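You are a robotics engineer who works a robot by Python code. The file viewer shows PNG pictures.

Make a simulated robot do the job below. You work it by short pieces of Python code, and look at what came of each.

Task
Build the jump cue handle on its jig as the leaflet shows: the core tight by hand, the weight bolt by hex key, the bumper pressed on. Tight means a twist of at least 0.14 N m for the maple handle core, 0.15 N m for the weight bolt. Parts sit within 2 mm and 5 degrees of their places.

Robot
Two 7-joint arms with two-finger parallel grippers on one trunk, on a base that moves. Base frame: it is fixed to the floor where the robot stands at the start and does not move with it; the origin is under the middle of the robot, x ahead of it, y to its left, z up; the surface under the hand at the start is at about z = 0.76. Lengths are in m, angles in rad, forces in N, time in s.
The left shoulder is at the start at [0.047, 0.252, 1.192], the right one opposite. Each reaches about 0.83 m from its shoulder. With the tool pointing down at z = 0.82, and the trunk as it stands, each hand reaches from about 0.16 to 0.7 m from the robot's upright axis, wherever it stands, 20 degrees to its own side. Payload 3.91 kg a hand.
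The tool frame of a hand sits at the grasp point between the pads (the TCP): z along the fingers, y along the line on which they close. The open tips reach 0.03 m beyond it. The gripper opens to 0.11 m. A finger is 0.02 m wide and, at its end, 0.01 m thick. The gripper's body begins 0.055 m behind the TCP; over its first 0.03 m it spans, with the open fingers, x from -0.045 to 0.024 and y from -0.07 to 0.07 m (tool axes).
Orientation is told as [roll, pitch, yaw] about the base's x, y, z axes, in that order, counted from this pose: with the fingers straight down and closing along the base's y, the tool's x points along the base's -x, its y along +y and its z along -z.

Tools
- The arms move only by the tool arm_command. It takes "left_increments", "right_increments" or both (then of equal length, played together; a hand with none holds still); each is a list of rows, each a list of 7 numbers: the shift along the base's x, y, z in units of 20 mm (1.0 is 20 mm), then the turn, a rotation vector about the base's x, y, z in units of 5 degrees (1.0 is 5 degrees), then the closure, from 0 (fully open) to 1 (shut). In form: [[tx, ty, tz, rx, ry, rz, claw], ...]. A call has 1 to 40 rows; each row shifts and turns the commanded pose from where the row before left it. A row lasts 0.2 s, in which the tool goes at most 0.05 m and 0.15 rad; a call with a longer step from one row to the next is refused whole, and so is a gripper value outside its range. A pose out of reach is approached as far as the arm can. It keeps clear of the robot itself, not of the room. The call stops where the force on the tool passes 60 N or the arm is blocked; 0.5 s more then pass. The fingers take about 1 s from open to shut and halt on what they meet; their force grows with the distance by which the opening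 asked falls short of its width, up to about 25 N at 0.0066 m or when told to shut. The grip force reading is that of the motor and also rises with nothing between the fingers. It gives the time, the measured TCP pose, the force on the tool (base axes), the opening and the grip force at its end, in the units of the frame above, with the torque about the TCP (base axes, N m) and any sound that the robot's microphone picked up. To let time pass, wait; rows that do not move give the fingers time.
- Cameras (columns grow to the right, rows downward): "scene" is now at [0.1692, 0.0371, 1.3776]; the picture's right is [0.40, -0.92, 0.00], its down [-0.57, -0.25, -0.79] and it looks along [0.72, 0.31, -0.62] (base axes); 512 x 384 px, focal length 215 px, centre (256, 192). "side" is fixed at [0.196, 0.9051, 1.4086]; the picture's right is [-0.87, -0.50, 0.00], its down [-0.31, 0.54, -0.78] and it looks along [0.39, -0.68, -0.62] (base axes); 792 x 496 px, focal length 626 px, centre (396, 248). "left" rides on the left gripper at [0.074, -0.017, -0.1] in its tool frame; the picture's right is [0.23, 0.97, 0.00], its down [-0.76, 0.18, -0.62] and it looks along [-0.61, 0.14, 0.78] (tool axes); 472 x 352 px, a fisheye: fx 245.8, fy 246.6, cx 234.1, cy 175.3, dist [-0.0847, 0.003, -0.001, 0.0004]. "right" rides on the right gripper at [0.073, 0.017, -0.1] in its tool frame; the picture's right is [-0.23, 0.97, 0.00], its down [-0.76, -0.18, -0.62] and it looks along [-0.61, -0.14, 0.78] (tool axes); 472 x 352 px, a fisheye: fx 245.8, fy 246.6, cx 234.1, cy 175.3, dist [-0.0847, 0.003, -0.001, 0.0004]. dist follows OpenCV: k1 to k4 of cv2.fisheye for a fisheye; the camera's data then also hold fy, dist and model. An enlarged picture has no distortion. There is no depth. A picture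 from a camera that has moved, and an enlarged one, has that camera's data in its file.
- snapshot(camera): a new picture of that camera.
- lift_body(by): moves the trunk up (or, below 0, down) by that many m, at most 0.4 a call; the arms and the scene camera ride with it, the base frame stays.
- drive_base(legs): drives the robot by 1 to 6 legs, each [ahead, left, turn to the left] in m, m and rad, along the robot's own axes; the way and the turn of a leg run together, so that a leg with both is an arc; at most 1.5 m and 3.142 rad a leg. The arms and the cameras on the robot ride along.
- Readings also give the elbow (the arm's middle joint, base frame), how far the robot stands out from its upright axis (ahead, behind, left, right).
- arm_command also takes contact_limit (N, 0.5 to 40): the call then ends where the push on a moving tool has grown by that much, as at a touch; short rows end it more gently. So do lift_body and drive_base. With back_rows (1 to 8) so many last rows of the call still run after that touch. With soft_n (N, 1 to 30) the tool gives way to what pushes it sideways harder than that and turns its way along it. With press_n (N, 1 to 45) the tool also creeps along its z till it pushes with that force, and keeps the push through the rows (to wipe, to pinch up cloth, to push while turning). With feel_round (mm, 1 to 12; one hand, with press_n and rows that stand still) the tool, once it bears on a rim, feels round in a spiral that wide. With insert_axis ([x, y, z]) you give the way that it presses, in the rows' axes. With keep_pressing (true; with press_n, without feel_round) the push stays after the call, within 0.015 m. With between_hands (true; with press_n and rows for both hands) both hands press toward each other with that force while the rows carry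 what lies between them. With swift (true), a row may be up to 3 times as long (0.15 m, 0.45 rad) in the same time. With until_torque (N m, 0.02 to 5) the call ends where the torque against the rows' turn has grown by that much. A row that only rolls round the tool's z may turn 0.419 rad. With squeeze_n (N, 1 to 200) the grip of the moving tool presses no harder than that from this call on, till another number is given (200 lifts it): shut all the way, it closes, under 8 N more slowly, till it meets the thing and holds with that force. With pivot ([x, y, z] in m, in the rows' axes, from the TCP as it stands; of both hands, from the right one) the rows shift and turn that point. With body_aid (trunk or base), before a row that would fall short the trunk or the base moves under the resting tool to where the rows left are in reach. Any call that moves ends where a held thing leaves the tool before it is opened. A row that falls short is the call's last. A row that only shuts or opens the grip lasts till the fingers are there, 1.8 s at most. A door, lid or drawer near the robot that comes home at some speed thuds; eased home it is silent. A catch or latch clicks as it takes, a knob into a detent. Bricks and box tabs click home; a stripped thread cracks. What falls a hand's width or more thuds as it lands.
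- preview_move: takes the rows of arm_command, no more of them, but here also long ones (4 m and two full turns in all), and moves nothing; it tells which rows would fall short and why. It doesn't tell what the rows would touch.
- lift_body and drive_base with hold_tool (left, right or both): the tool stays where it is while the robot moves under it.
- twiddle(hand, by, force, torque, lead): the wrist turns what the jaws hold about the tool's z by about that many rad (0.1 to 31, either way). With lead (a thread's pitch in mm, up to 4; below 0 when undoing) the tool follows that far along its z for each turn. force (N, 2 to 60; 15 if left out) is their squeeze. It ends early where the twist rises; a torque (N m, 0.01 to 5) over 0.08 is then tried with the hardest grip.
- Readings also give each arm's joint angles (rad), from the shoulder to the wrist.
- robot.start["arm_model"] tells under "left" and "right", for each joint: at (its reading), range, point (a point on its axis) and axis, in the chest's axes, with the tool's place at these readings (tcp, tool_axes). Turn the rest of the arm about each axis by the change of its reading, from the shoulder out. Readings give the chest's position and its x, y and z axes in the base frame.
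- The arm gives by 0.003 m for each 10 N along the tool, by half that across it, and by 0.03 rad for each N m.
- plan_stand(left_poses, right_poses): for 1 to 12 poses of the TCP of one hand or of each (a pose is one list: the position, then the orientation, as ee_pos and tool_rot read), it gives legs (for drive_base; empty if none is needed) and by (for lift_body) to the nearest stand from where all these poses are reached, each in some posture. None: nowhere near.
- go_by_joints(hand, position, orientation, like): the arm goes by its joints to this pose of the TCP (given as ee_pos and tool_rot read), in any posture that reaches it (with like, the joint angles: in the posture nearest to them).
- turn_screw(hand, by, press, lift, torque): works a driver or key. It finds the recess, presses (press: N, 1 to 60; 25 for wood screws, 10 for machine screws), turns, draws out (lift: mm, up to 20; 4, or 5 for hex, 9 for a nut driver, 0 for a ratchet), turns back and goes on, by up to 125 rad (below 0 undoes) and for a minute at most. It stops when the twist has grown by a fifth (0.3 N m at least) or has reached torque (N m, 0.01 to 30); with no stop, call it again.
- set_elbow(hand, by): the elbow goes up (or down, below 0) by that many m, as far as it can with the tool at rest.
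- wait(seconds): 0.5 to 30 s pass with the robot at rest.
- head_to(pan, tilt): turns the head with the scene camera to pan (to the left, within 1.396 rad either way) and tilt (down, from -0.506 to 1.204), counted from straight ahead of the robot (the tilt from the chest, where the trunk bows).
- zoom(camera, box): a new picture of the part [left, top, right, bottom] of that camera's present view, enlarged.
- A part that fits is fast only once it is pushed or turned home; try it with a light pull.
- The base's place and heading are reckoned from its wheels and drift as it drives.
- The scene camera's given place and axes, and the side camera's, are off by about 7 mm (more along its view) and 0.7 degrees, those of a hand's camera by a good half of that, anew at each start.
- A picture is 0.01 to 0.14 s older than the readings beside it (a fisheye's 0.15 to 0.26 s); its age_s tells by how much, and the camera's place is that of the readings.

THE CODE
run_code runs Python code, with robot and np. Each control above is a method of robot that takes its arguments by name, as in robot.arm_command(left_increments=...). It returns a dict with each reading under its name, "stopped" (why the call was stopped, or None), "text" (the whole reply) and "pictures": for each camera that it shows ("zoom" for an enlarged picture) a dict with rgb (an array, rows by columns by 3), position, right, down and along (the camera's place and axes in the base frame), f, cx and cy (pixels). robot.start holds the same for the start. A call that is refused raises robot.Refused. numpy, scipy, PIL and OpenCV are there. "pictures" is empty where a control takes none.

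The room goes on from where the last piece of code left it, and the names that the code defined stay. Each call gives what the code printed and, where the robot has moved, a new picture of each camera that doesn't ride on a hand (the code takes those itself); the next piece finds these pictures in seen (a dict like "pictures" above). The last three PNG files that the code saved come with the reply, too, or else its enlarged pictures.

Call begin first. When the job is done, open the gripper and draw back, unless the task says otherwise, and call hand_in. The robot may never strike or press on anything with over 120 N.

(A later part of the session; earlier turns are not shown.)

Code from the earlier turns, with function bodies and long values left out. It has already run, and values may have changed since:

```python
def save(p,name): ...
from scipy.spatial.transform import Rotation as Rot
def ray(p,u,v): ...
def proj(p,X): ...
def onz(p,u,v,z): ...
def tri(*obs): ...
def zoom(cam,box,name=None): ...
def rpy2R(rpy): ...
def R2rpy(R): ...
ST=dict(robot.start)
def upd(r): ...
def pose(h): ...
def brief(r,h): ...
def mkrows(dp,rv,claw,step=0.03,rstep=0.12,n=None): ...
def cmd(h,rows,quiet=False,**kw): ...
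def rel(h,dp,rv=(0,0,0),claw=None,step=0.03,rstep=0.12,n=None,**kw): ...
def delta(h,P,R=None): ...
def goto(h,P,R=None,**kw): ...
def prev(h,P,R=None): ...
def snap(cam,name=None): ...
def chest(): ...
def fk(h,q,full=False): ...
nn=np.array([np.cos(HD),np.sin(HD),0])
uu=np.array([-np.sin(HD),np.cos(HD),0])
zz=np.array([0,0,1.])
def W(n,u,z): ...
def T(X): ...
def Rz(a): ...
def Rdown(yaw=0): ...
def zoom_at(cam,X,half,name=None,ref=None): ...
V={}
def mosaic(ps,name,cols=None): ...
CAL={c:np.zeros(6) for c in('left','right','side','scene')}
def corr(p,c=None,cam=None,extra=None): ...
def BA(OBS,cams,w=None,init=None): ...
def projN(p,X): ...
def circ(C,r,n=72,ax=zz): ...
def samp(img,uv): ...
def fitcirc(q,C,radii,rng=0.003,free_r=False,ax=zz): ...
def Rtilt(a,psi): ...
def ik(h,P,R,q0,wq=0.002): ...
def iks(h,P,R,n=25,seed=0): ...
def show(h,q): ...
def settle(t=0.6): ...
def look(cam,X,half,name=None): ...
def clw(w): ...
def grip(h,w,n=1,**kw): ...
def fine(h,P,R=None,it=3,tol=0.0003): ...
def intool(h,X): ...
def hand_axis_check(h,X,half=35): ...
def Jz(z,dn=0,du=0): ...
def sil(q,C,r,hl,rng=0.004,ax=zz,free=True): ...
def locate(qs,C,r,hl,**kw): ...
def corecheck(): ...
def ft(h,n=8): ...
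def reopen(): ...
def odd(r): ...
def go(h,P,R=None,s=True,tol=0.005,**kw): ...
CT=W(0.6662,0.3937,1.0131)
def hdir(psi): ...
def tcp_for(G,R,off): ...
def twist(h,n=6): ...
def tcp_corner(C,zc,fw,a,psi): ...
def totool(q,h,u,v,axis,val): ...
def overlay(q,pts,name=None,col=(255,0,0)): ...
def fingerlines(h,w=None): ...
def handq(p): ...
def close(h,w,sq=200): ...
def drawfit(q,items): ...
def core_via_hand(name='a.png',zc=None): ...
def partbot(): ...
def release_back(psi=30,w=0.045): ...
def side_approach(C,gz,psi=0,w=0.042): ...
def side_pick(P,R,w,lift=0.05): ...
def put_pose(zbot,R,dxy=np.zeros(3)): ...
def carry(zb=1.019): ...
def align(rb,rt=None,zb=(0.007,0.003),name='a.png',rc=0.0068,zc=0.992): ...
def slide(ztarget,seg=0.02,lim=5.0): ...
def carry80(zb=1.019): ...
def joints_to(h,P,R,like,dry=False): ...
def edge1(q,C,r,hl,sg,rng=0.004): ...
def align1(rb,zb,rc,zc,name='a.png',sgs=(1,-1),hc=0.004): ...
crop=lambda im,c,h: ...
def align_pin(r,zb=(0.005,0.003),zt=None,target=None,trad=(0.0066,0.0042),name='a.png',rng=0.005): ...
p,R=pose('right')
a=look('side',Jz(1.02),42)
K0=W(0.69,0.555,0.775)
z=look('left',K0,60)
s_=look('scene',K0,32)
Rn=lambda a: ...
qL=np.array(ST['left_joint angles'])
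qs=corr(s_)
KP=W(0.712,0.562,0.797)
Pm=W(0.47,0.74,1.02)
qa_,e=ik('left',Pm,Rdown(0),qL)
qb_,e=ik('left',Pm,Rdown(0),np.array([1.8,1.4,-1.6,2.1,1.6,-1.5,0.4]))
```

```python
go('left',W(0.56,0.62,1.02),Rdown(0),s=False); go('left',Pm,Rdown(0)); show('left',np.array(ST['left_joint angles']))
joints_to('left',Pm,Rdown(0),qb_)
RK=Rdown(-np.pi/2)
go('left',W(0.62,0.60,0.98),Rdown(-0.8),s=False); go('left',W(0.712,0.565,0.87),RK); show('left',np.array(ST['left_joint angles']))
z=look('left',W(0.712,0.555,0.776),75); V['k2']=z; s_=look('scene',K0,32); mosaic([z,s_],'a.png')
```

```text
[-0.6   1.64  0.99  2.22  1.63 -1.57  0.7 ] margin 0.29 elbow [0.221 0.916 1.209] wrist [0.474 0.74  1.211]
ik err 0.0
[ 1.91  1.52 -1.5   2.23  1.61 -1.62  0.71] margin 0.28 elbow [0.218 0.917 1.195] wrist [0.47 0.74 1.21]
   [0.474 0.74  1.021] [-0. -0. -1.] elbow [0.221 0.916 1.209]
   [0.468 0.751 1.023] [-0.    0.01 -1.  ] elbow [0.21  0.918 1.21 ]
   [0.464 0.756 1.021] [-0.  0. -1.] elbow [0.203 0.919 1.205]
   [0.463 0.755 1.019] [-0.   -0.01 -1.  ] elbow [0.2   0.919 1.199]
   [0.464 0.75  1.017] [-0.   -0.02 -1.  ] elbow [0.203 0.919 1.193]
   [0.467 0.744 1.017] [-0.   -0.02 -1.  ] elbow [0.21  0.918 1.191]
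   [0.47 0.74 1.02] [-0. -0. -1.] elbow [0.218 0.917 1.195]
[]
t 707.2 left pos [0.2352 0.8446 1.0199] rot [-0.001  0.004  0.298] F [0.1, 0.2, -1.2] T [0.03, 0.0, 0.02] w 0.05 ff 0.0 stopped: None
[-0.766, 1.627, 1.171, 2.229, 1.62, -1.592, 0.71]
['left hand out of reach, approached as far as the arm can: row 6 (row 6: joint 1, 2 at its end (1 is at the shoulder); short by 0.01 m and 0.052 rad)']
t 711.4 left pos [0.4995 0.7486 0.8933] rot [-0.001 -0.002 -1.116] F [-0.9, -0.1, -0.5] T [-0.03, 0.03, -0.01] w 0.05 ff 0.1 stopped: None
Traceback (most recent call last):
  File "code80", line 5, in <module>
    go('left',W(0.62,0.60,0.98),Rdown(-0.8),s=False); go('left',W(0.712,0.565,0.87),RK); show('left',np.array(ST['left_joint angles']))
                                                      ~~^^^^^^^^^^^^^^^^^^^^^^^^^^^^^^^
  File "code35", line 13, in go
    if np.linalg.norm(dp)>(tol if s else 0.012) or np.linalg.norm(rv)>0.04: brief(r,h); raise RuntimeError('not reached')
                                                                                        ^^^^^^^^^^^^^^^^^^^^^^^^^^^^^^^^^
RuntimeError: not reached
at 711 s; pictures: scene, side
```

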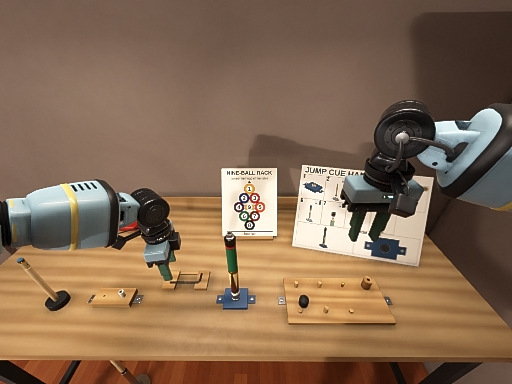

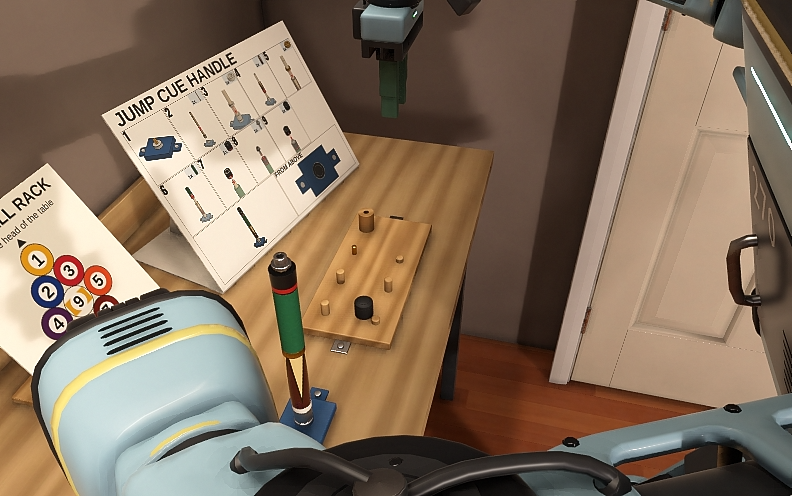

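```python
go('left',W(0.62,0.60,0.99),Rdown(-0.8),s=False); go('left',Pm,Rdown(0)); show('left',np.array(ST['left_joint angles']))
joints_to('left',W(0.55,0.66,1.02),Rdown(0),[1.9,1.15,-1.55,2.0,1.6,-1.58,0.7])
```

```text
[-0.62  1.62  1.01  2.23  1.62 -1.58  0.7 ] margin 0.28 elbow [0.215 0.917 1.205] wrist [0.469 0.741 1.208]
ik err 0.0
[ 1.94  1.16 -1.53  2.04  1.6  -1.61  0.88] margin 0.40 elbow [0.332 0.878 1.197] wrist [0.55 0.66 1.21]
   [0.468 0.74  1.018] [-0. -0. -1.] elbow [0.215 0.917 1.205]
   [0.464 0.757 1.011] [-0.   -0.05 -1.  ] elbow [0.196 0.919 1.188]
   [0.469 0.751 0.998] [ 0.   -0.12 -0.99] elbow [0.196 0.917 1.161]
   [0.485 0.726 0.988] [-0.   -0.19 -0.98] elbow [0.218 0.912 1.138]
   [0.507 0.693 0.988] [-0.02 -0.2  -0.98] elbow [0.257 0.902 1.132]
   [0.53  0.666 0.998] [-0.02 -0.14 -0.99] elbow [0.3   0.891 1.152]
   [0.55 0.66 1.02] [-0. -0. -1.] elbow [0.332 0.878 1.197]
[]
t 722.4 left pos [0.3354 0.7911 1.0206] rot [-0.004  0.003  0.295] F [-0.4, -1.0, -0.6] T [-0.05, 0.01, 0.03] w 0.05 ff 0.0 stopped: None
[1.873, 1.15, -1.459, 2.037, 1.585, -1.637, 0.885]
at 722 s; pictures: scene, side
```

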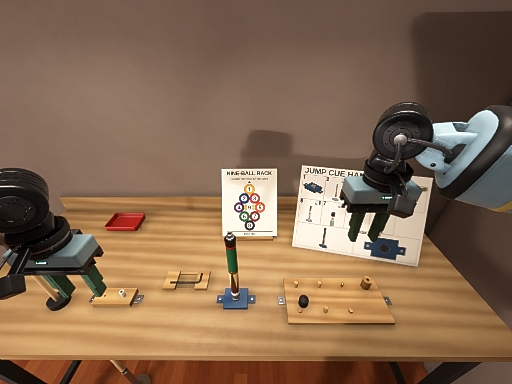

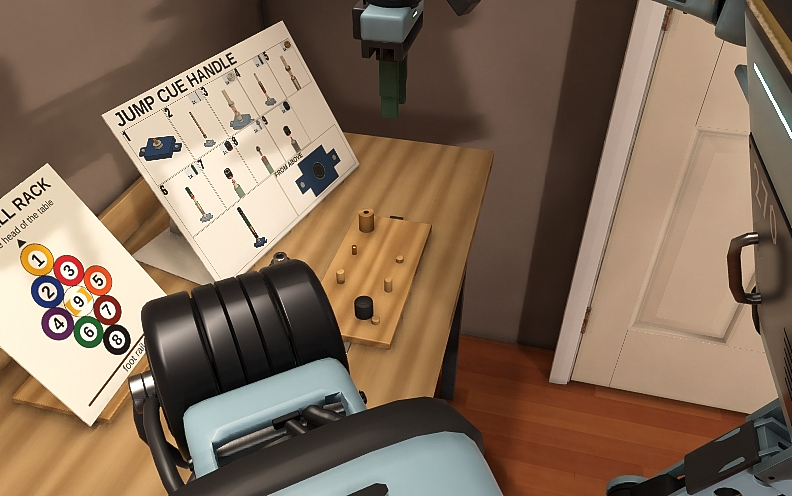

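```python
go('left',W(0.65,0.60,0.96),Rdown(-0.8),s=False); go('left',W(0.712,0.565,0.88),RK)
z=look('left',W(0.712,0.555,0.776),75); V['k2']=z
go('left',W(0.712,0.565,0.825),RK,step=0.015); show('left',np.array(ST['left_joint angles']))
z2=look('left',W(0.712,0.555,0.776),85); V['k3']=z2; s_=look('scene',K0,32); mosaic([z,z2,s_],'a.png')
```

```text
[ 1.62  0.51 -1.59  1.15  1.39 -1.31 -0.91] margin 0.70 elbow [0.462 0.723 1.1  ] wrist [0.713 0.565 1.016]
at 728 s; pictures: scene, side, a.png
```

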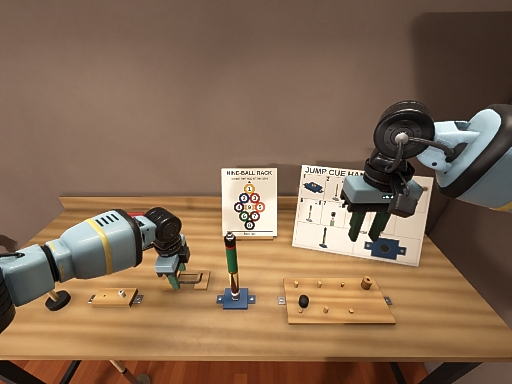

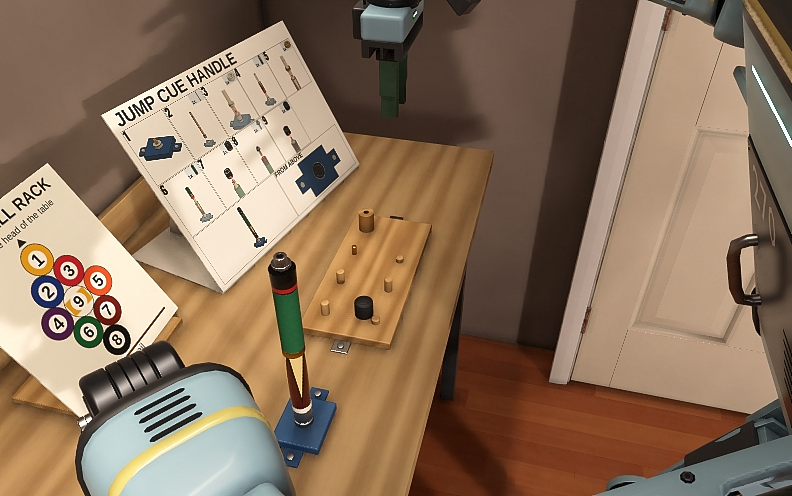

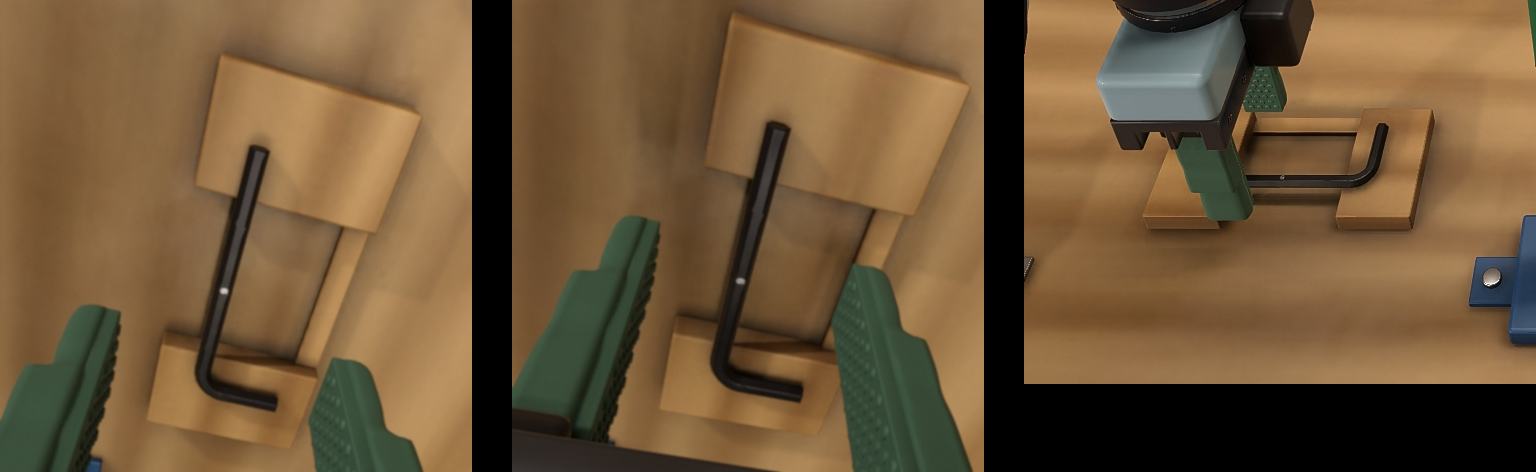

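```python
O3={'k1':dict(dot=(222,319.5),tip=(349,339),cLf=(315,284),cLo=(412,307),cLb=(284,418)),
'k2':dict(dot=(224,291.5),tip=(259,150),end=(276,403),cLf=(196,185),cLo=(221,56),cLb=(375,232),cRf=(162,346)),
'k3':dict(dot=(228,281.5),tip=(267,126),end=(289,394),cLf=(193,165),cLo=(222,17),cLb=(401,214),cRf=(163,331)),
'ks':dict(dot=(257.5,177.5),tip=(167,181),end=(359,126),cLf=(194,218),cLb=(230,110),cRf=(312,218))}
C,PK,det,sd=BA(O3,['left']); print(C['left'],sd[:6]); CAL['left']=C['left']
for n in PK: print(n,T(PK[n]))
print(det)
print([T(onz(corr(V['k3']),*uv,PK['dot'][2]-0.003)) for uv in [(267,126),(228,283),(212,345),(289,394),(245,385)]])
print([intool('left',PK[n]) for n in ('dot','tip','cLf')])
```

```text
[-0.0002 -0.0022 -0.0028 -0.0061  0.0175  0.0001] [0.001  0.001  0.001  0.0035 0.0031 0.0037]
cLb [0.7582 0.5812 0.7718]
cLf [0.6954 0.5814 0.7709]
cLo [0.6958 0.6185 0.7714]
cRf [0.6947 0.5216 0.7713]
dot [0.7117 0.5517 0.7802]
end [0.744  0.5074 0.7762]
tip [0.7121 0.5981 0.7769]
{'k1': {'dot': [0.2, 0.1], 'tip': [0.2, 0.5], 'cLf': [-0.1, 0.1], 'cLo': [0.8, -0.1], 'cLb': [-0.3, -0.2]}, 'k2': {'dot': [-0.4, -0.1], 'tip': [-0.1, -0.2], 'end': [-0.2, 0.5], 'cLf': [-0.3, 0.0], 'cLo': [0.4, 0.0], 'cLb': [-0.1, 0.1], 'cRf': [0.0, -1.2]}, 'k3': {'dot': [0.0, -0.0], 'tip': [-0.1, 0.0], 'end': [0.3, -0.2], 'cLf': [0.2, -0.1], 'cLo': [-0.2, 0.3], 'cLb': [0.3, -0.1], 'cRf': [-0.3, 0.1]}, 'ks': {'dot': [0.4, -0.2], 'tip': [0.9, 0.1], 'end': [-0.1, 0.1], 'cLf': [-0.0, 0.0], 'cLb': [-0.3, -0.0], 'cRf': [0.2, -0.2]}}
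[array([0.7122, 0.5982, 0.7772]), array([0.7121, 0.5492, 0.7772]), array([0.7119, 0.524 , 0.7772]), array([0.7434, 0.5079, 0.7772]), array([0.7268, 0.5087, 0.7772])]
[array([-0.014 , -0.0016,  0.0452]), array([ 0.0324, -0.0013,  0.0486]), array([ 0.0157, -0.018 ,  0.0546])]
at 728 s; pictures: none, as the robot has not moved
```

```python
grip('left',0.024)
go('left',W(0.7118,0.565,0.812),RK,step=0.006)
r=goto('left',W(0.7118,0.565,0.798),RK,step=0.002,contact_limit=3); settle(); print(T(pose('left')[0]))
z=look('left',W(0.712,0.555,0.776),85)
assert not r['stopped']
cmd('left',[[0,0,0,0,0,0,clw(x)] for x in (0.018,0.014,0.011,0.008,0.005,0.002)]+[[0,0,0,0,0,0,1.0]]*3,squeeze_n=200); settle(0.5); print(ST['left_mean force'],ST['left_width'])
KEYPICK=pose('left')
z1=look('left',W(0.712,0.555,0.776),85)
r=rel('left',[0,0,0.04],step=0.005,contact_limit=5); settle(); brief(ST,'left')
p,R=pose('left'); z2=look('left',p+R@[-0.01,0,0.0225],85); s_=look('scene',p+R@[-0.01,0,0.0225],32); mosaic([z,z1,z2,s_],'a.png',2)
```

```text
t 729.4 left pos [0.5188 0.7479 0.8254] rot [ 0.001  0.004 -1.28 ] F [0.6, -0.1, -0.9] T [0.0, 0.0, 0.02] w 0.0242 ff 0.0 stopped: None
t 732.8 left pos [0.5177 0.7473 0.7974] rot [ 0.002 -0.004 -1.279] F [-0.7, 0.3, 0.0] T [-0.01, -0.02, -0.01] w 0.0242 ff 0.0 stopped: None
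[0.7121 0.5651 0.7976]
t 736.0 left pos [0.518  0.747  0.7978] rot [ 0.002 -0.002 -1.278] F [0.3, 0.6, 0.1] T [0.05, 0.01, 0.02] w 0.0055 ff 24.4 stopped: None
[0.09, -0.18, -0.06] 0.0055
t 738.6 left pos [0.5183 0.7473 0.8385] rot [ 0.002 -0.001 -1.278] F [-0.4, 0.4, -0.8] T [-0.02, -0.03, -0.01] w 0.0055 ff 24.3 stopped: None
t 739.2 left pos [0.5184 0.7474 0.8384] rot [ 0.002 -0.001 -1.278] F [0.0, -0.1, 0.2] T [0.02, -0.01, 0.01] w 0.0055 ff 24.9 stopped: None
at 739 s; pictures: scene, side, a.png
```

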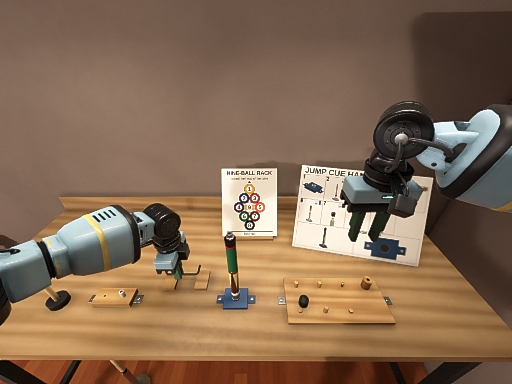

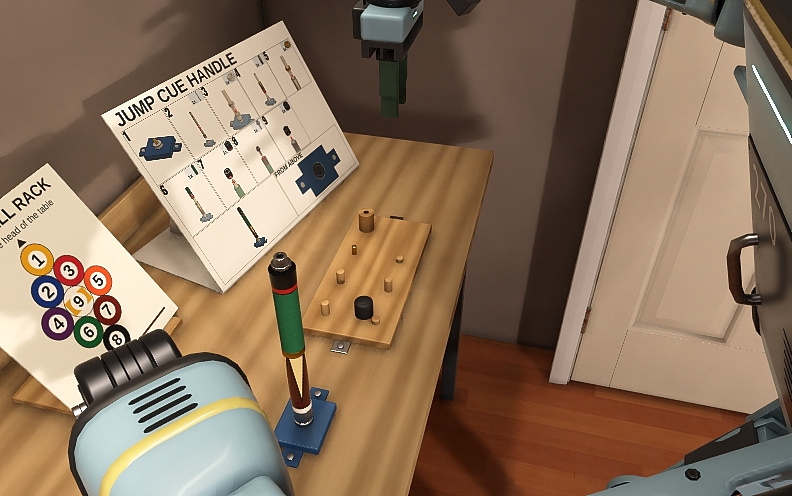

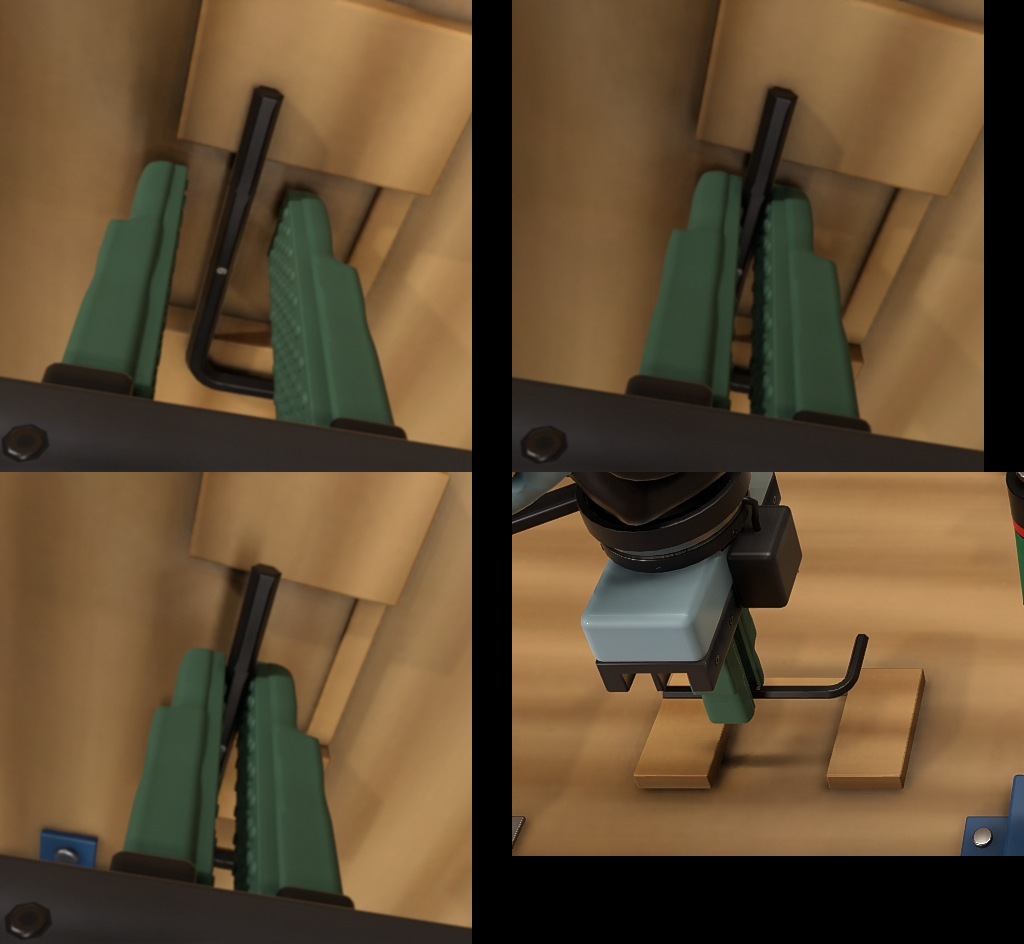

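```python
go('left',W(0.68,0.565,0.90),RK,s=False)
RH=Rn(-np.pi/2)@RK
go('left',W(0.58,0.54,0.95),Rn(-np.pi/4)@RK,s=False,rstep=0.09)
go('left',W(0.53,0.46,0.96),RH,s=False,rstep=0.09)
HOL=W(0.53,0.385,0.96)
go('left',HOL,RH); show('left',np.array(ST['left_joint angles']))
p,R=pose('left'); ktop=p+R@[-0.060,0,0.0225]; print(T(ktop))
s_=look('scene',ktop-zz*0.04,40); a=look('side',ktop-zz*0.04,70)
go('right',W(0.53,0.25,1.10),Rdown(0),s=False); go('right',ktop+[0,0,0.055],Rdown(0)); show('right',np.array(ST['right_joint angles']))
z=look('right',ktop-zz*0.02,55); mosaic([s_,z],'a.png'); save(a,'b.png')
```

```text
[ 0.87  0.75 -0.93  1.88  2.39 -0.7  -1.54] margin 0.47 elbow [0.314 0.796 0.976] wrist [0.529 0.576 0.962]
[0.5298 0.3627 1.0212]
[ 2.01  0.16 -1.45  1.73 -1.47  1.69 -1.56] margin 0.32 elbow [0.504 0.06  1.225] wrist [0.53  0.365 1.264]
at 750 s; pictures: scene, side, a.png, b.png
```

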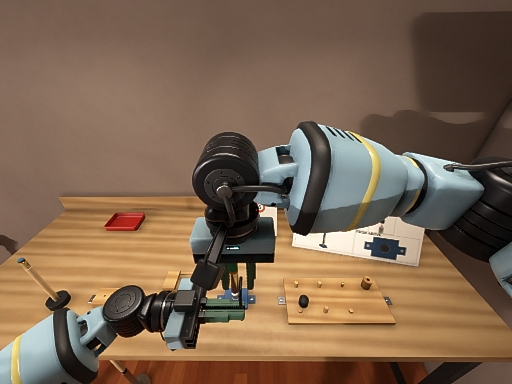

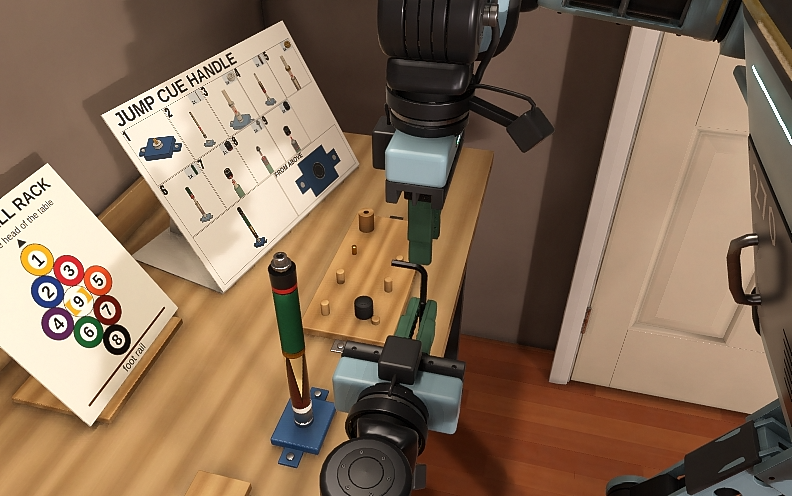

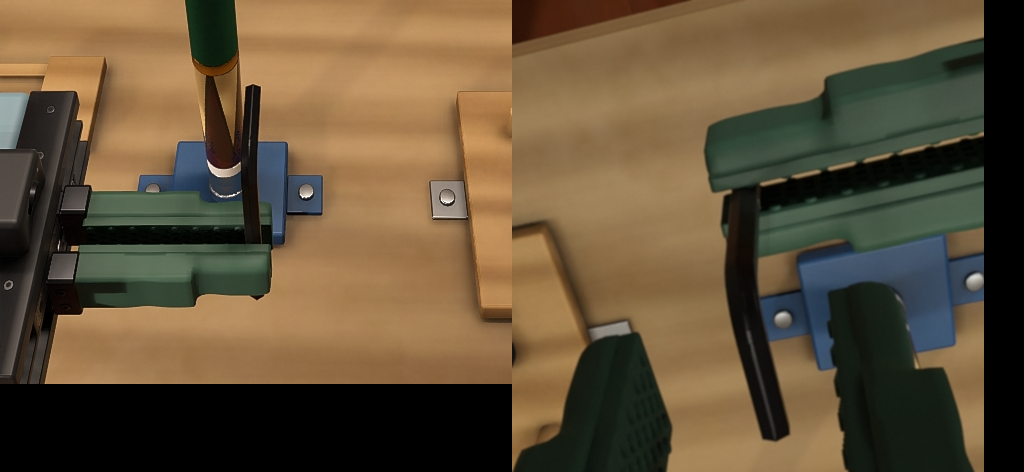

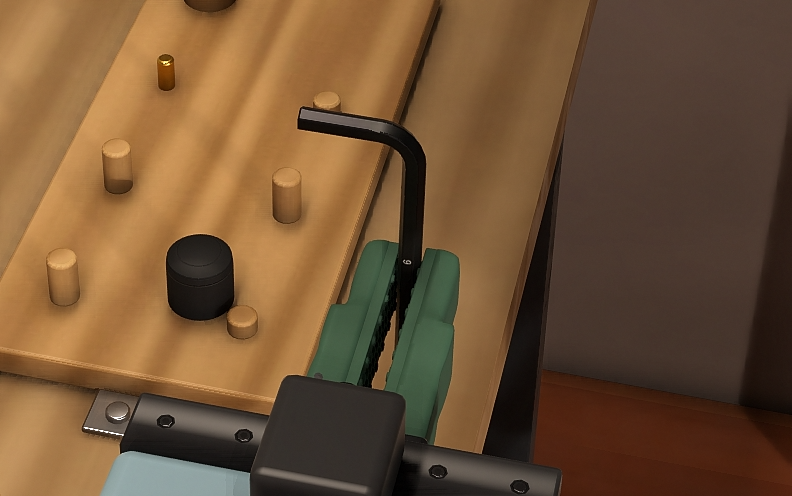

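```python
a=look('side',ktop-zz*0.0,70); s_=look('scene',ktop-zz*0.01,40); qa=corr(a); qs=corr(s_)
k1,i1=locate([qa,qs],ktop-zz*0.02,0.0033,0.004); k2,i2=locate([qa,qs],ktop-zz*0.036,0.0033,0.004); print(T(k1),i1,T(k2),i2)
q=handq(z); o,e,rr,s=sil(q,k1,0.0032,0.004); print('hand cam offset',o,T(e),rr, intool('right',k1))
mosaic([overlay(qa,fingerlines('right')+[[k1+zz*0.03,k1-zz*0.03]]),overlay(qs,fingerlines('right')+[[k1+zz*0.03,k1-zz*0.03]])],'a.png')
```

```text
[0.5312 0.364  1.0012] [(np.float64(-1.6), np.float64(6.6), np.float64(7.7)), (np.float64(-1.15), np.float64(5.8), np.float64(6.6))] [0.5312 0.364  0.9852] [(np.float64(-1.65), np.float64(6.6), np.float64(8.7)), (np.float64(-1.2), np.float64(5.8), np.float64(6.8))]
hand cam offset 0.0017999999999999648 [-0.2578 -0.9662  0.    ] 0.003250000000000002 [0.     0.0007 0.0718]
at 750 s; pictures: a.png
```

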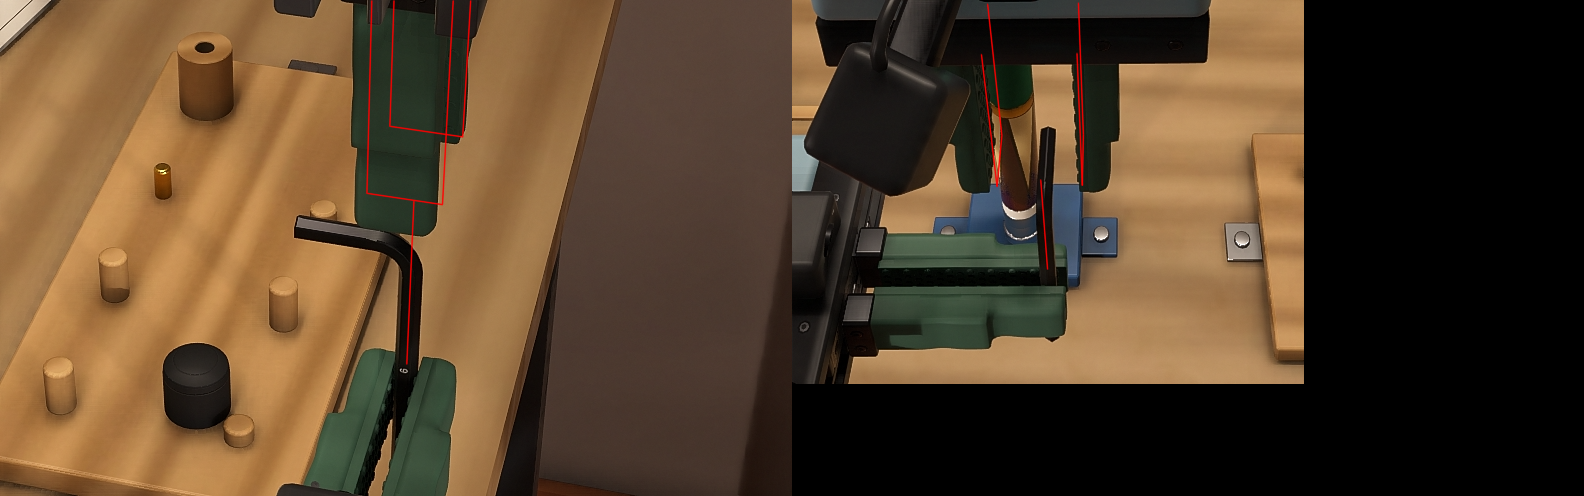

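```python
go('right',W(0.5300,0.3624,1.035),Rdown(0),step=0.012)
r=goto('right',W(0.5300,0.3624,1.014),Rdown(0),step=0.003,contact_limit=3); settle(); print(T(pose('right')[0]))
assert not r['stopped']
a=look('side',ktop-zz*0.02,60); s_=look('scene',ktop-zz*0.02,34); z=look('right',ktop-zz*0.02,60)
mosaic([overlay(corr(a),fingerlines('right')+[[k1+zz*0.03,k1-zz*0.03]]),overlay(corr(s_),fingerlines('right')+[[k1+zz*0.03,k1-zz*0.03]])],'a.png'); save(z,'b.png')
q=handq(z); o,e,rr,s=sil(q,k1,0.0032,0.004); print('hand cam offset',o,T(e),rr, intool('right',k1+e*o))
```

```text
t 754.0 right pos [0.4007 0.4998 1.0124] rot [-0.001  0.001  0.296] F [0.7, -0.2, 1.1] T [-0.01, -0.01, 0.01] w 0.0296 ff 0.1 stopped: None
[0.5284 0.3621 1.0123]
hand cam offset 0.0018999999999999642 [-0.2351 -0.972   0.    ] 0.003300000000000002 [-0.0023  0.      0.0111]
at 755 s; pictures: scene, side, a.png, b.png
```

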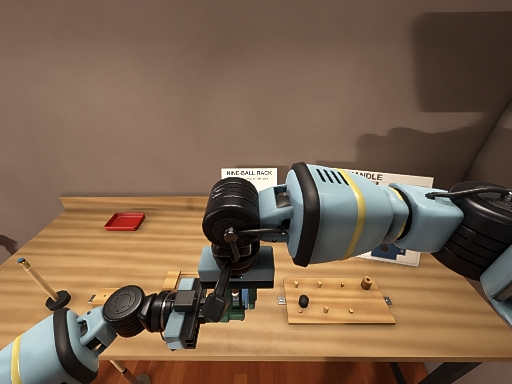

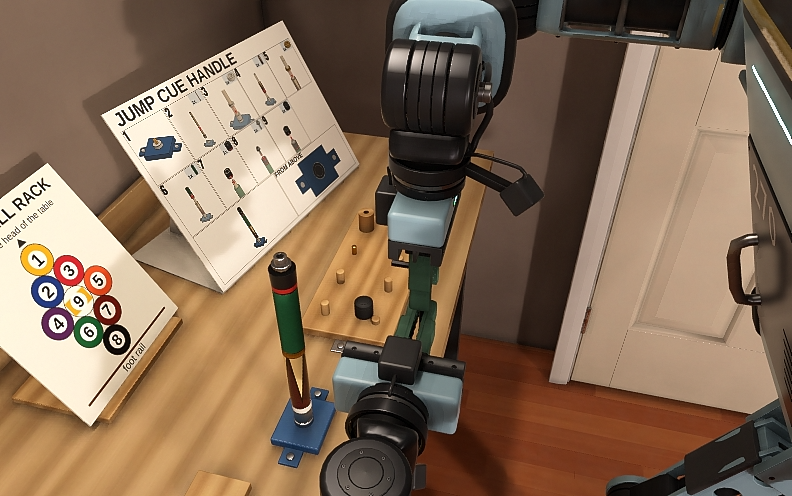

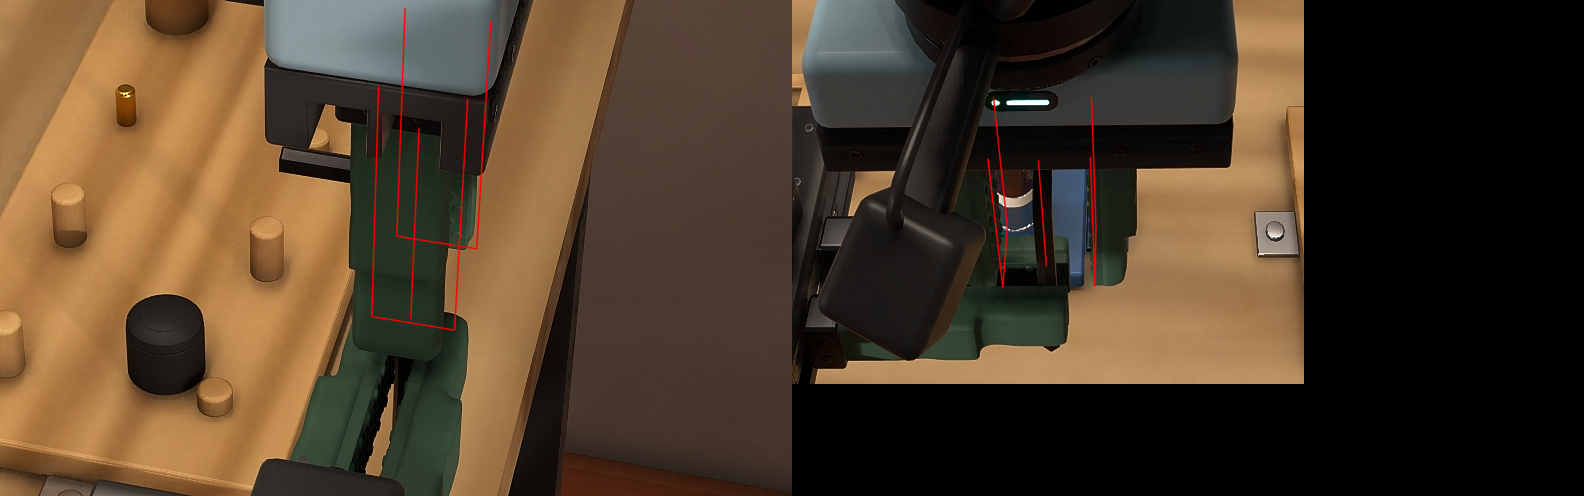

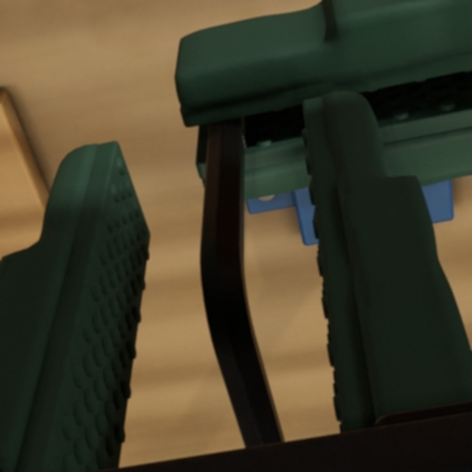

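```python
cmd('right',[[0,0,0,0,0,0,clw(x)] for x in (0.02,0.014,0.011,0.008,0.005,0.002)]+[[0,0,0,0,0,0,1.0]]*3,squeeze_n=200); settle(0.5); print(ST['right_mean force'],ST['left_mean force'],ST['right_width'],ST['left_width'])
assert 0.003<ST['right_width']<0.008
HO=(pose('left'),pose('right'))
r=grip('left',0.03); print(odd(r)); settle(0.5)
go('left',HOL+uu*0.08,RH,step=0.015,s=False); go('left',W(0.47,0.62,0.93),RH)
brief(ST,'right')
p,R=pose('right'); a=look('side',p-zz*0.04,70); s_=look('scene',p-zz*0.04,40); mosaic([a,s_],'a.png')
```

```text
t 756.7 right pos [0.4009 0.4997 1.0123] rot [0.    0.    0.295] F [-0.3, -0.2, -0.3] T [0.03, 0.04, -0.02] w 0.0056 ff 24.9 stopped: None
[-0.34, 0.53, 0.16] [0.03, -0.54, 0.07] 0.0056 0.0055
t 758.2 left pos [0.3955 0.522  0.9612] rot [-0.421 -1.568 -0.855] F [1.0, -0.9, 0.3] T [0.0, 0.01, 0.0] w 0.0299 ff 0.0 stopped: None
[]
t 762.6 right pos [0.401  0.4996 1.0122] rot [-0.002  0.     0.294] F [-0.6, -0.1, -0.2] T [0.0, -0.01, 0.0] w 0.0056 ff 25.6 stopped: None
at 763 s; pictures: scene, side, a.png
```

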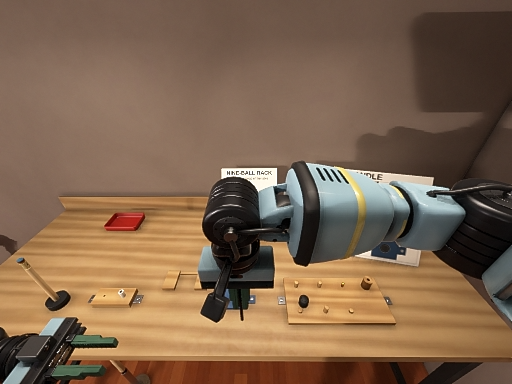

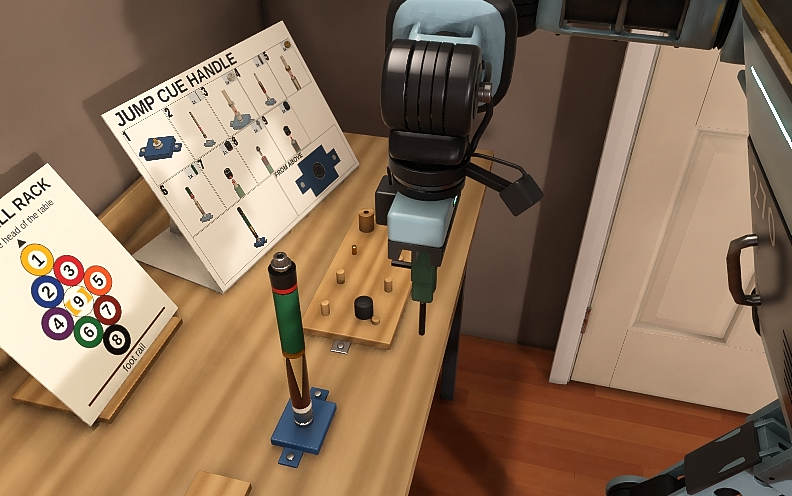

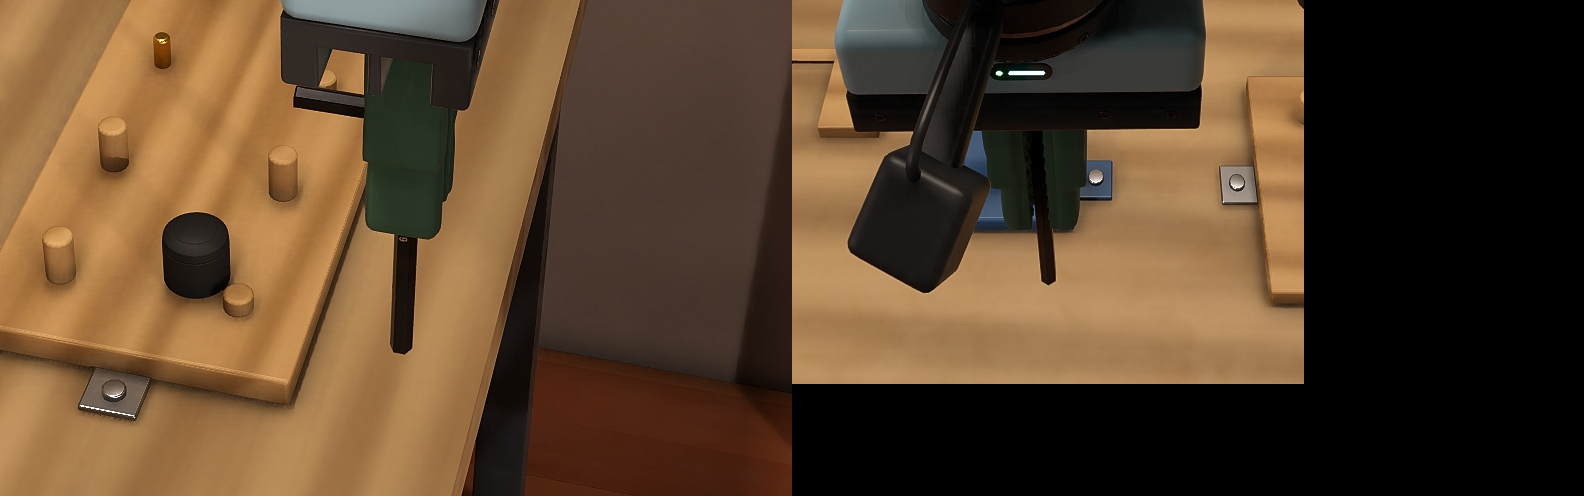

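```python
a=look('side',Jz(1.025),42); qa=corr(a)
uv,rr,s=fitcirc(qa,np.r_[CT[:2],1.029],[0.0064],rng=0.003,free_r=True); o,dr=ray(qa,*uv)
t=((CT-o)[:2]@dr[:2])/(dr[:2]@dr[:2]); BT=o+dr*t; print('bolt top',T(BT),rr*2000); save(a,'b.png')
held_top=np.array([0,0,0.0]); HGT=0.084
go('right',W(0.55,0.37,1.14),Rdown(0),s=False); go('right',W(0.664,0.393,1.14),Rdown(0),s=False); go('right',W(0.664,0.393,BT[2]+0.084+0.009),Rdown(0),step=0.008); show('right',np.array(ST['right_joint angles']))
res=[]
for yaw in (0,-1.5,-3.0,-1.5,0):
    go('right',W(0.664,0.393,BT[2]+0.084+0.009),Rdown(yaw),rstep=0.14)
    d=align_pin(0.0032,zb=(0.008,0.003),zt=0.022,target=BT,trad=(0.0064,)); print(yaw,'pose',T(pose('right')[0]),ST['right_tool_rot'])
```

```text
bolt top [0.6663 0.3937 1.028 ] [12.6821]
[ 2.11 -0.08 -1.47  0.98 -1.47  1.74 -2.05] margin 0.27 elbow [0.497 0.139 1.255] wrist [0.665 0.392 1.311]
side part -1.78 (3.5) hole -1.13 (1.8)
   lean -0.004
scene part -1.00 (9.2) hole 0.84 (1.8)
   lean -0.011
move [ 0.1962 -1.8367  0.    ] bot 1.0372
0 pose [0.6647 0.3944 1.1212] [-0.006, 0.0, 0.294]
side part -1.40 (5.5) hole -2.58 (1.7)
   lean -0.007
scene part -0.30 (10.3) hole -0.21 (1.9)
   lean -0.007
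move [1.2651 0.1131 0.    ] bot 1.0373
-1.5 pose [0.6638 0.393  1.1213] [0.001, 0.0, -1.206]
side part -1.20 (7.0) hole -2.72 (1.7)
   lean -0.007
scene part -1.35 (7.4) hole -0.43 (1.8)
   lean 0.000
move [ 2.002  -0.6114  0.    ] bot 1.0367
-3.0 pose [0.6637 0.3928 1.1207] [-0.004, 0.001, -2.705]
side part -1.45 (5.4) hole -2.02 (1.7)
   lean 0.000
scene part -1.00 (10.2) hole -0.34 (1.9)
   lean -0.004
move [ 0.899  -0.5227  0.    ] bot 1.0365
-1.5 pose [0.6643 0.3932 1.1205] [0.004, 0.004, -1.21]
side part -1.50 (3.9) hole -1.17 (1.8)
   lean 0.005
scene part -0.75 (9.4) hole -0.40 (1.9)
   lean -0.004
move [-0.1796 -0.3814  0.    ] bot 1.0375
0 pose [0.6652 0.3933 1.1215] [0.001, -0.005, 0.296]
at 781 s; pictures: scene, side, b.png, a.png
```

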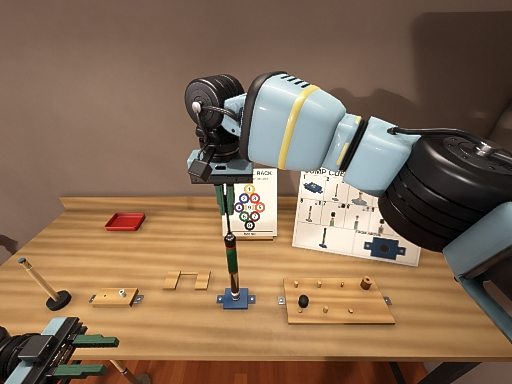

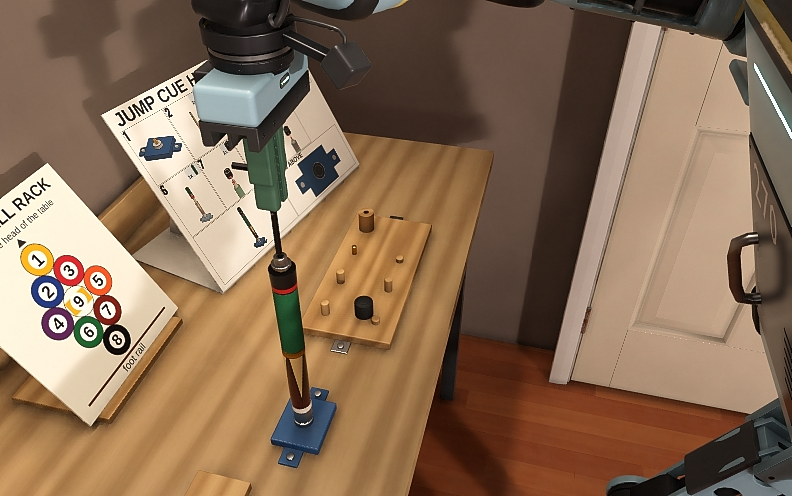

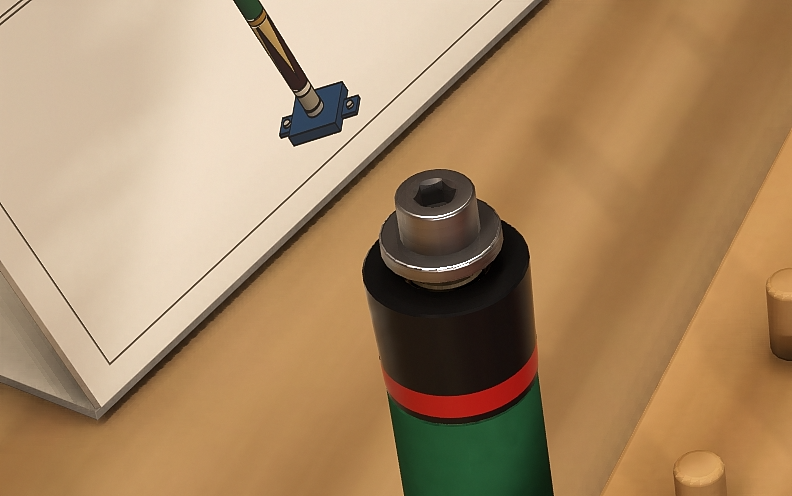

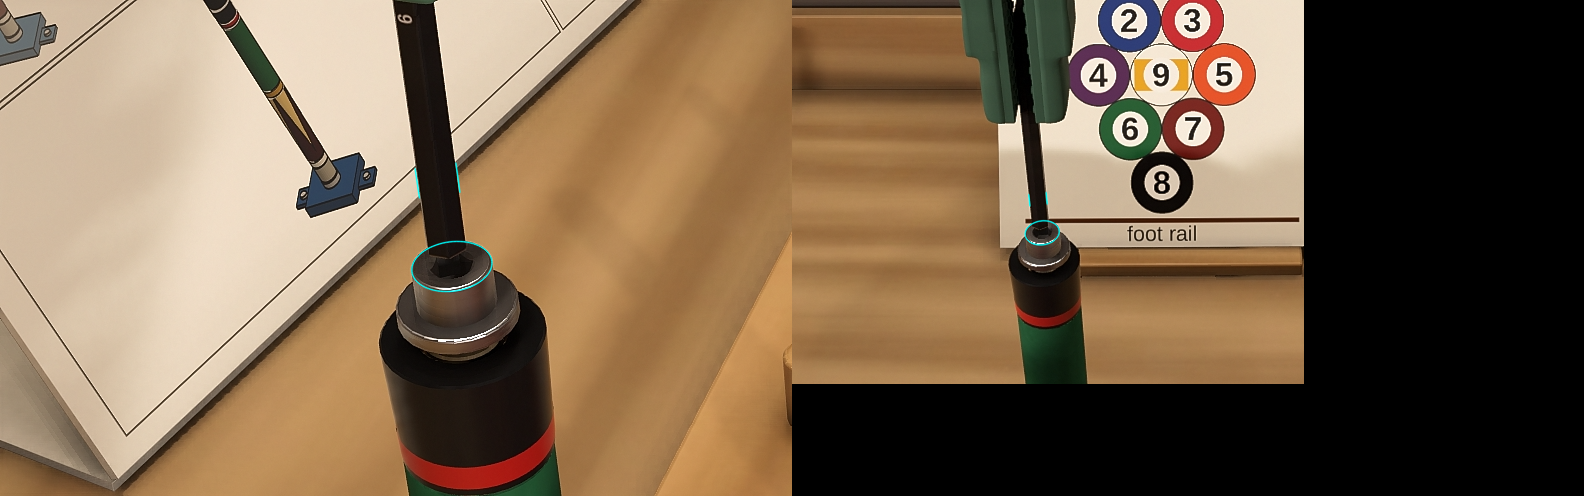

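```python
rel('right',[0,0,0.002],quiet=True); settle()
r=upd(robot.turn_screw(hand='right',by=32,press=8,lift=5,torque=0.22)); print(odd(r)); brief(r,'right'); print(ST['right_joint angles'])
a=look('side',Jz(1.035),50); s_=look('scene',Jz(1.05),32); mosaic([a,s_],'a.png')
```

```text
['turned: 11.065']
t 835.2 right pos [0.5227 0.5683 1.1213] rot [-0.003  0.006  2.215] F [0.3, 0.8, -0.4] T [-0.02, 0.03, 0.01] w 0.0056 ff 25.1 stopped: None
[2.129, -0.082, -1.52, 0.977, -1.428, 1.714, 2.297]
at 835 s; pictures: scene, side, a.png
```

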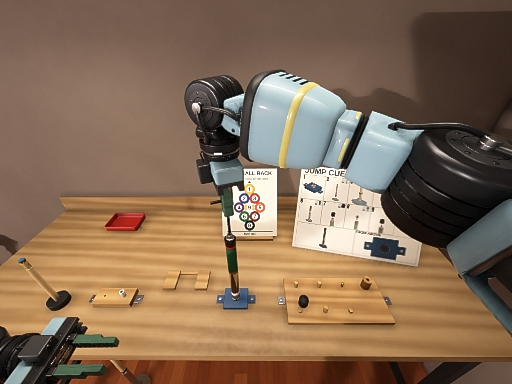

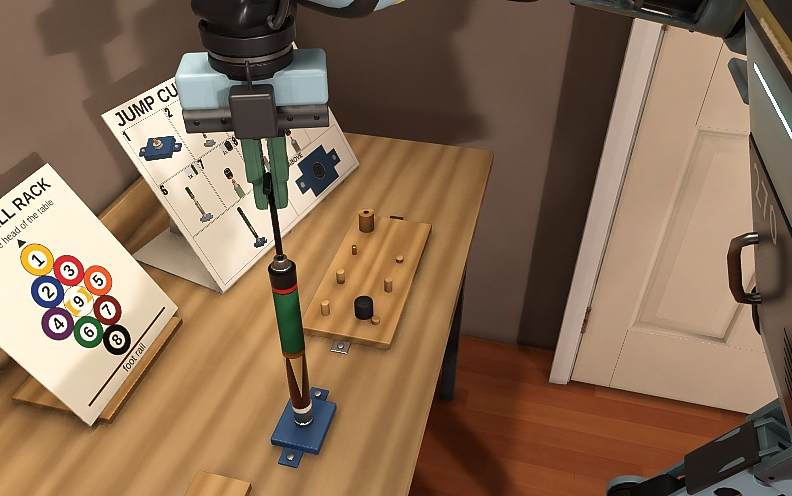

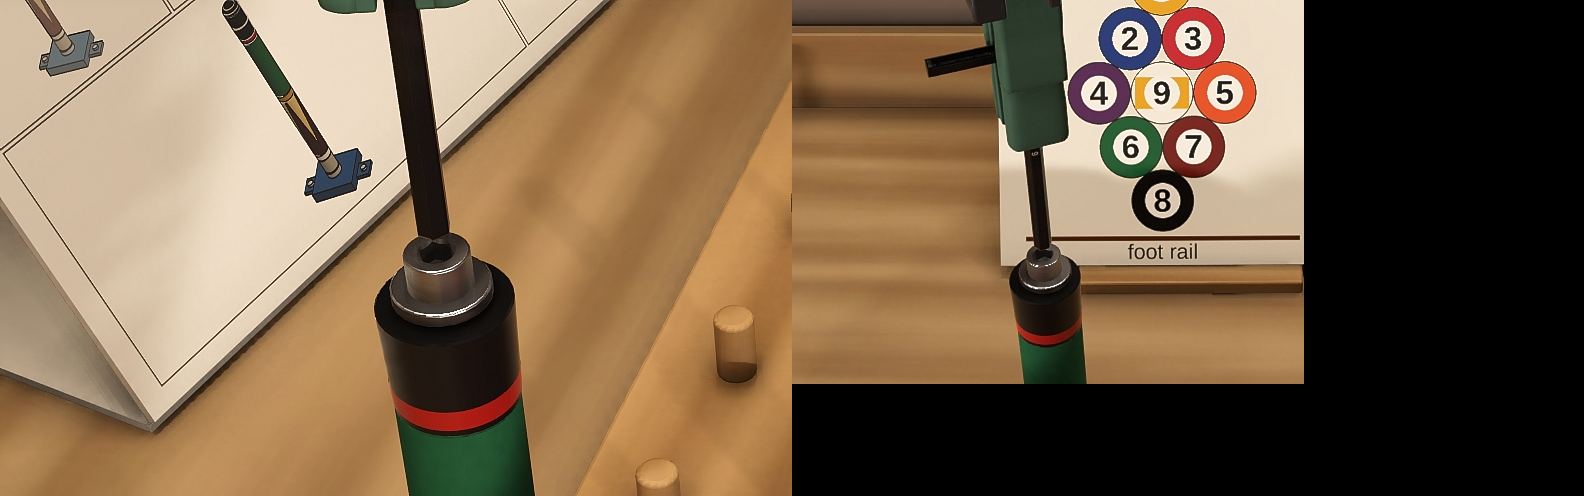

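```python
def bolt_top(z0):
    a=look('side',Jz(1.025),42); qa=corr(a)
    uv,rr,s=fitcirc(qa,np.r_[CT[:2],z0],[0.0064],rng=0.003); o,dr=ray(qa,*uv)
    t=((CT-o)[:2]@dr[:2])/(dr[:2]@dr[:2]); X=o+dr*t; print('bolt top',T(X),s); return X,a
def reset_key(z0):
    global BT
    rel('right',[0,0,0.006],quiet=True); 
    q7=ST['right_joint angles'][6]; rel('right',[0,0,0],[0,0,q7+2.3],rstep=0.14,quiet=True); settle()
    p,R=pose('right'); yaw=np.arctan2(-R[:,0]@uu,-R[:,0]@nn); go('right',p,Rdown(yaw))
    BT,a=bolt_top(z0); save(a,'b.png')
    go('right',np.r_[p[:2],BT[2]+0.084+0.010],Rdown(yaw))
    for i in range(4):
        d=align_pin(0.0032,zb=(0.008,0.003),zt=0.022,target=BT,trad=(0.0064,))
        if np.linalg.norm(d)<0.0009: break
        rel('right',d*0.7,quiet=True); settle()
reset_key(1.026)
r=upd(robot.turn_screw(hand='right',by=20,press=8,lift=5,torque=0.22)); print(odd(r)); brief(r,'right'); print(ST['right_joint angles'])
a=look('side',Jz(1.035),50); s_=look('scene',Jz(1.05),32); mosaic([a,s_],'a.png')
```

```text
bolt top [0.6663 0.3937 1.0256] 2.0473693784261067
side part -3.60 (6.2) hole -4.68 (1.8)
   lean 0.009
scene part -2.10 (8.5) hole -4.26 (2.0)
   lean 0.004
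move [0.1283 2.2027 0.    ] bot 1.0347
side part -2.83 (6.2) hole -3.25 (1.7)
   lean 0.009
scene part -1.70 (8.5) hole -2.26 (2.0)
   lean 0.004
move [0.1847 0.5933 0.    ] bot 1.0356
['turned: 7.383', 'stopped: the grip bears no more twist']
t 876.7 right pos [0.5229 0.5672 1.1072] rot [-0.012  0.007  2.279] F [0.5, -0.4, -0.9] T [0.0, 0.1, 0.06] w 0.0056 ff 25.3 stopped: the grip bears no more twist
[2.093, -0.072, -1.496, 1.005, -1.475, 1.709, 2.248]
at 877 s; pictures: scene, side, b.png, a.png
```

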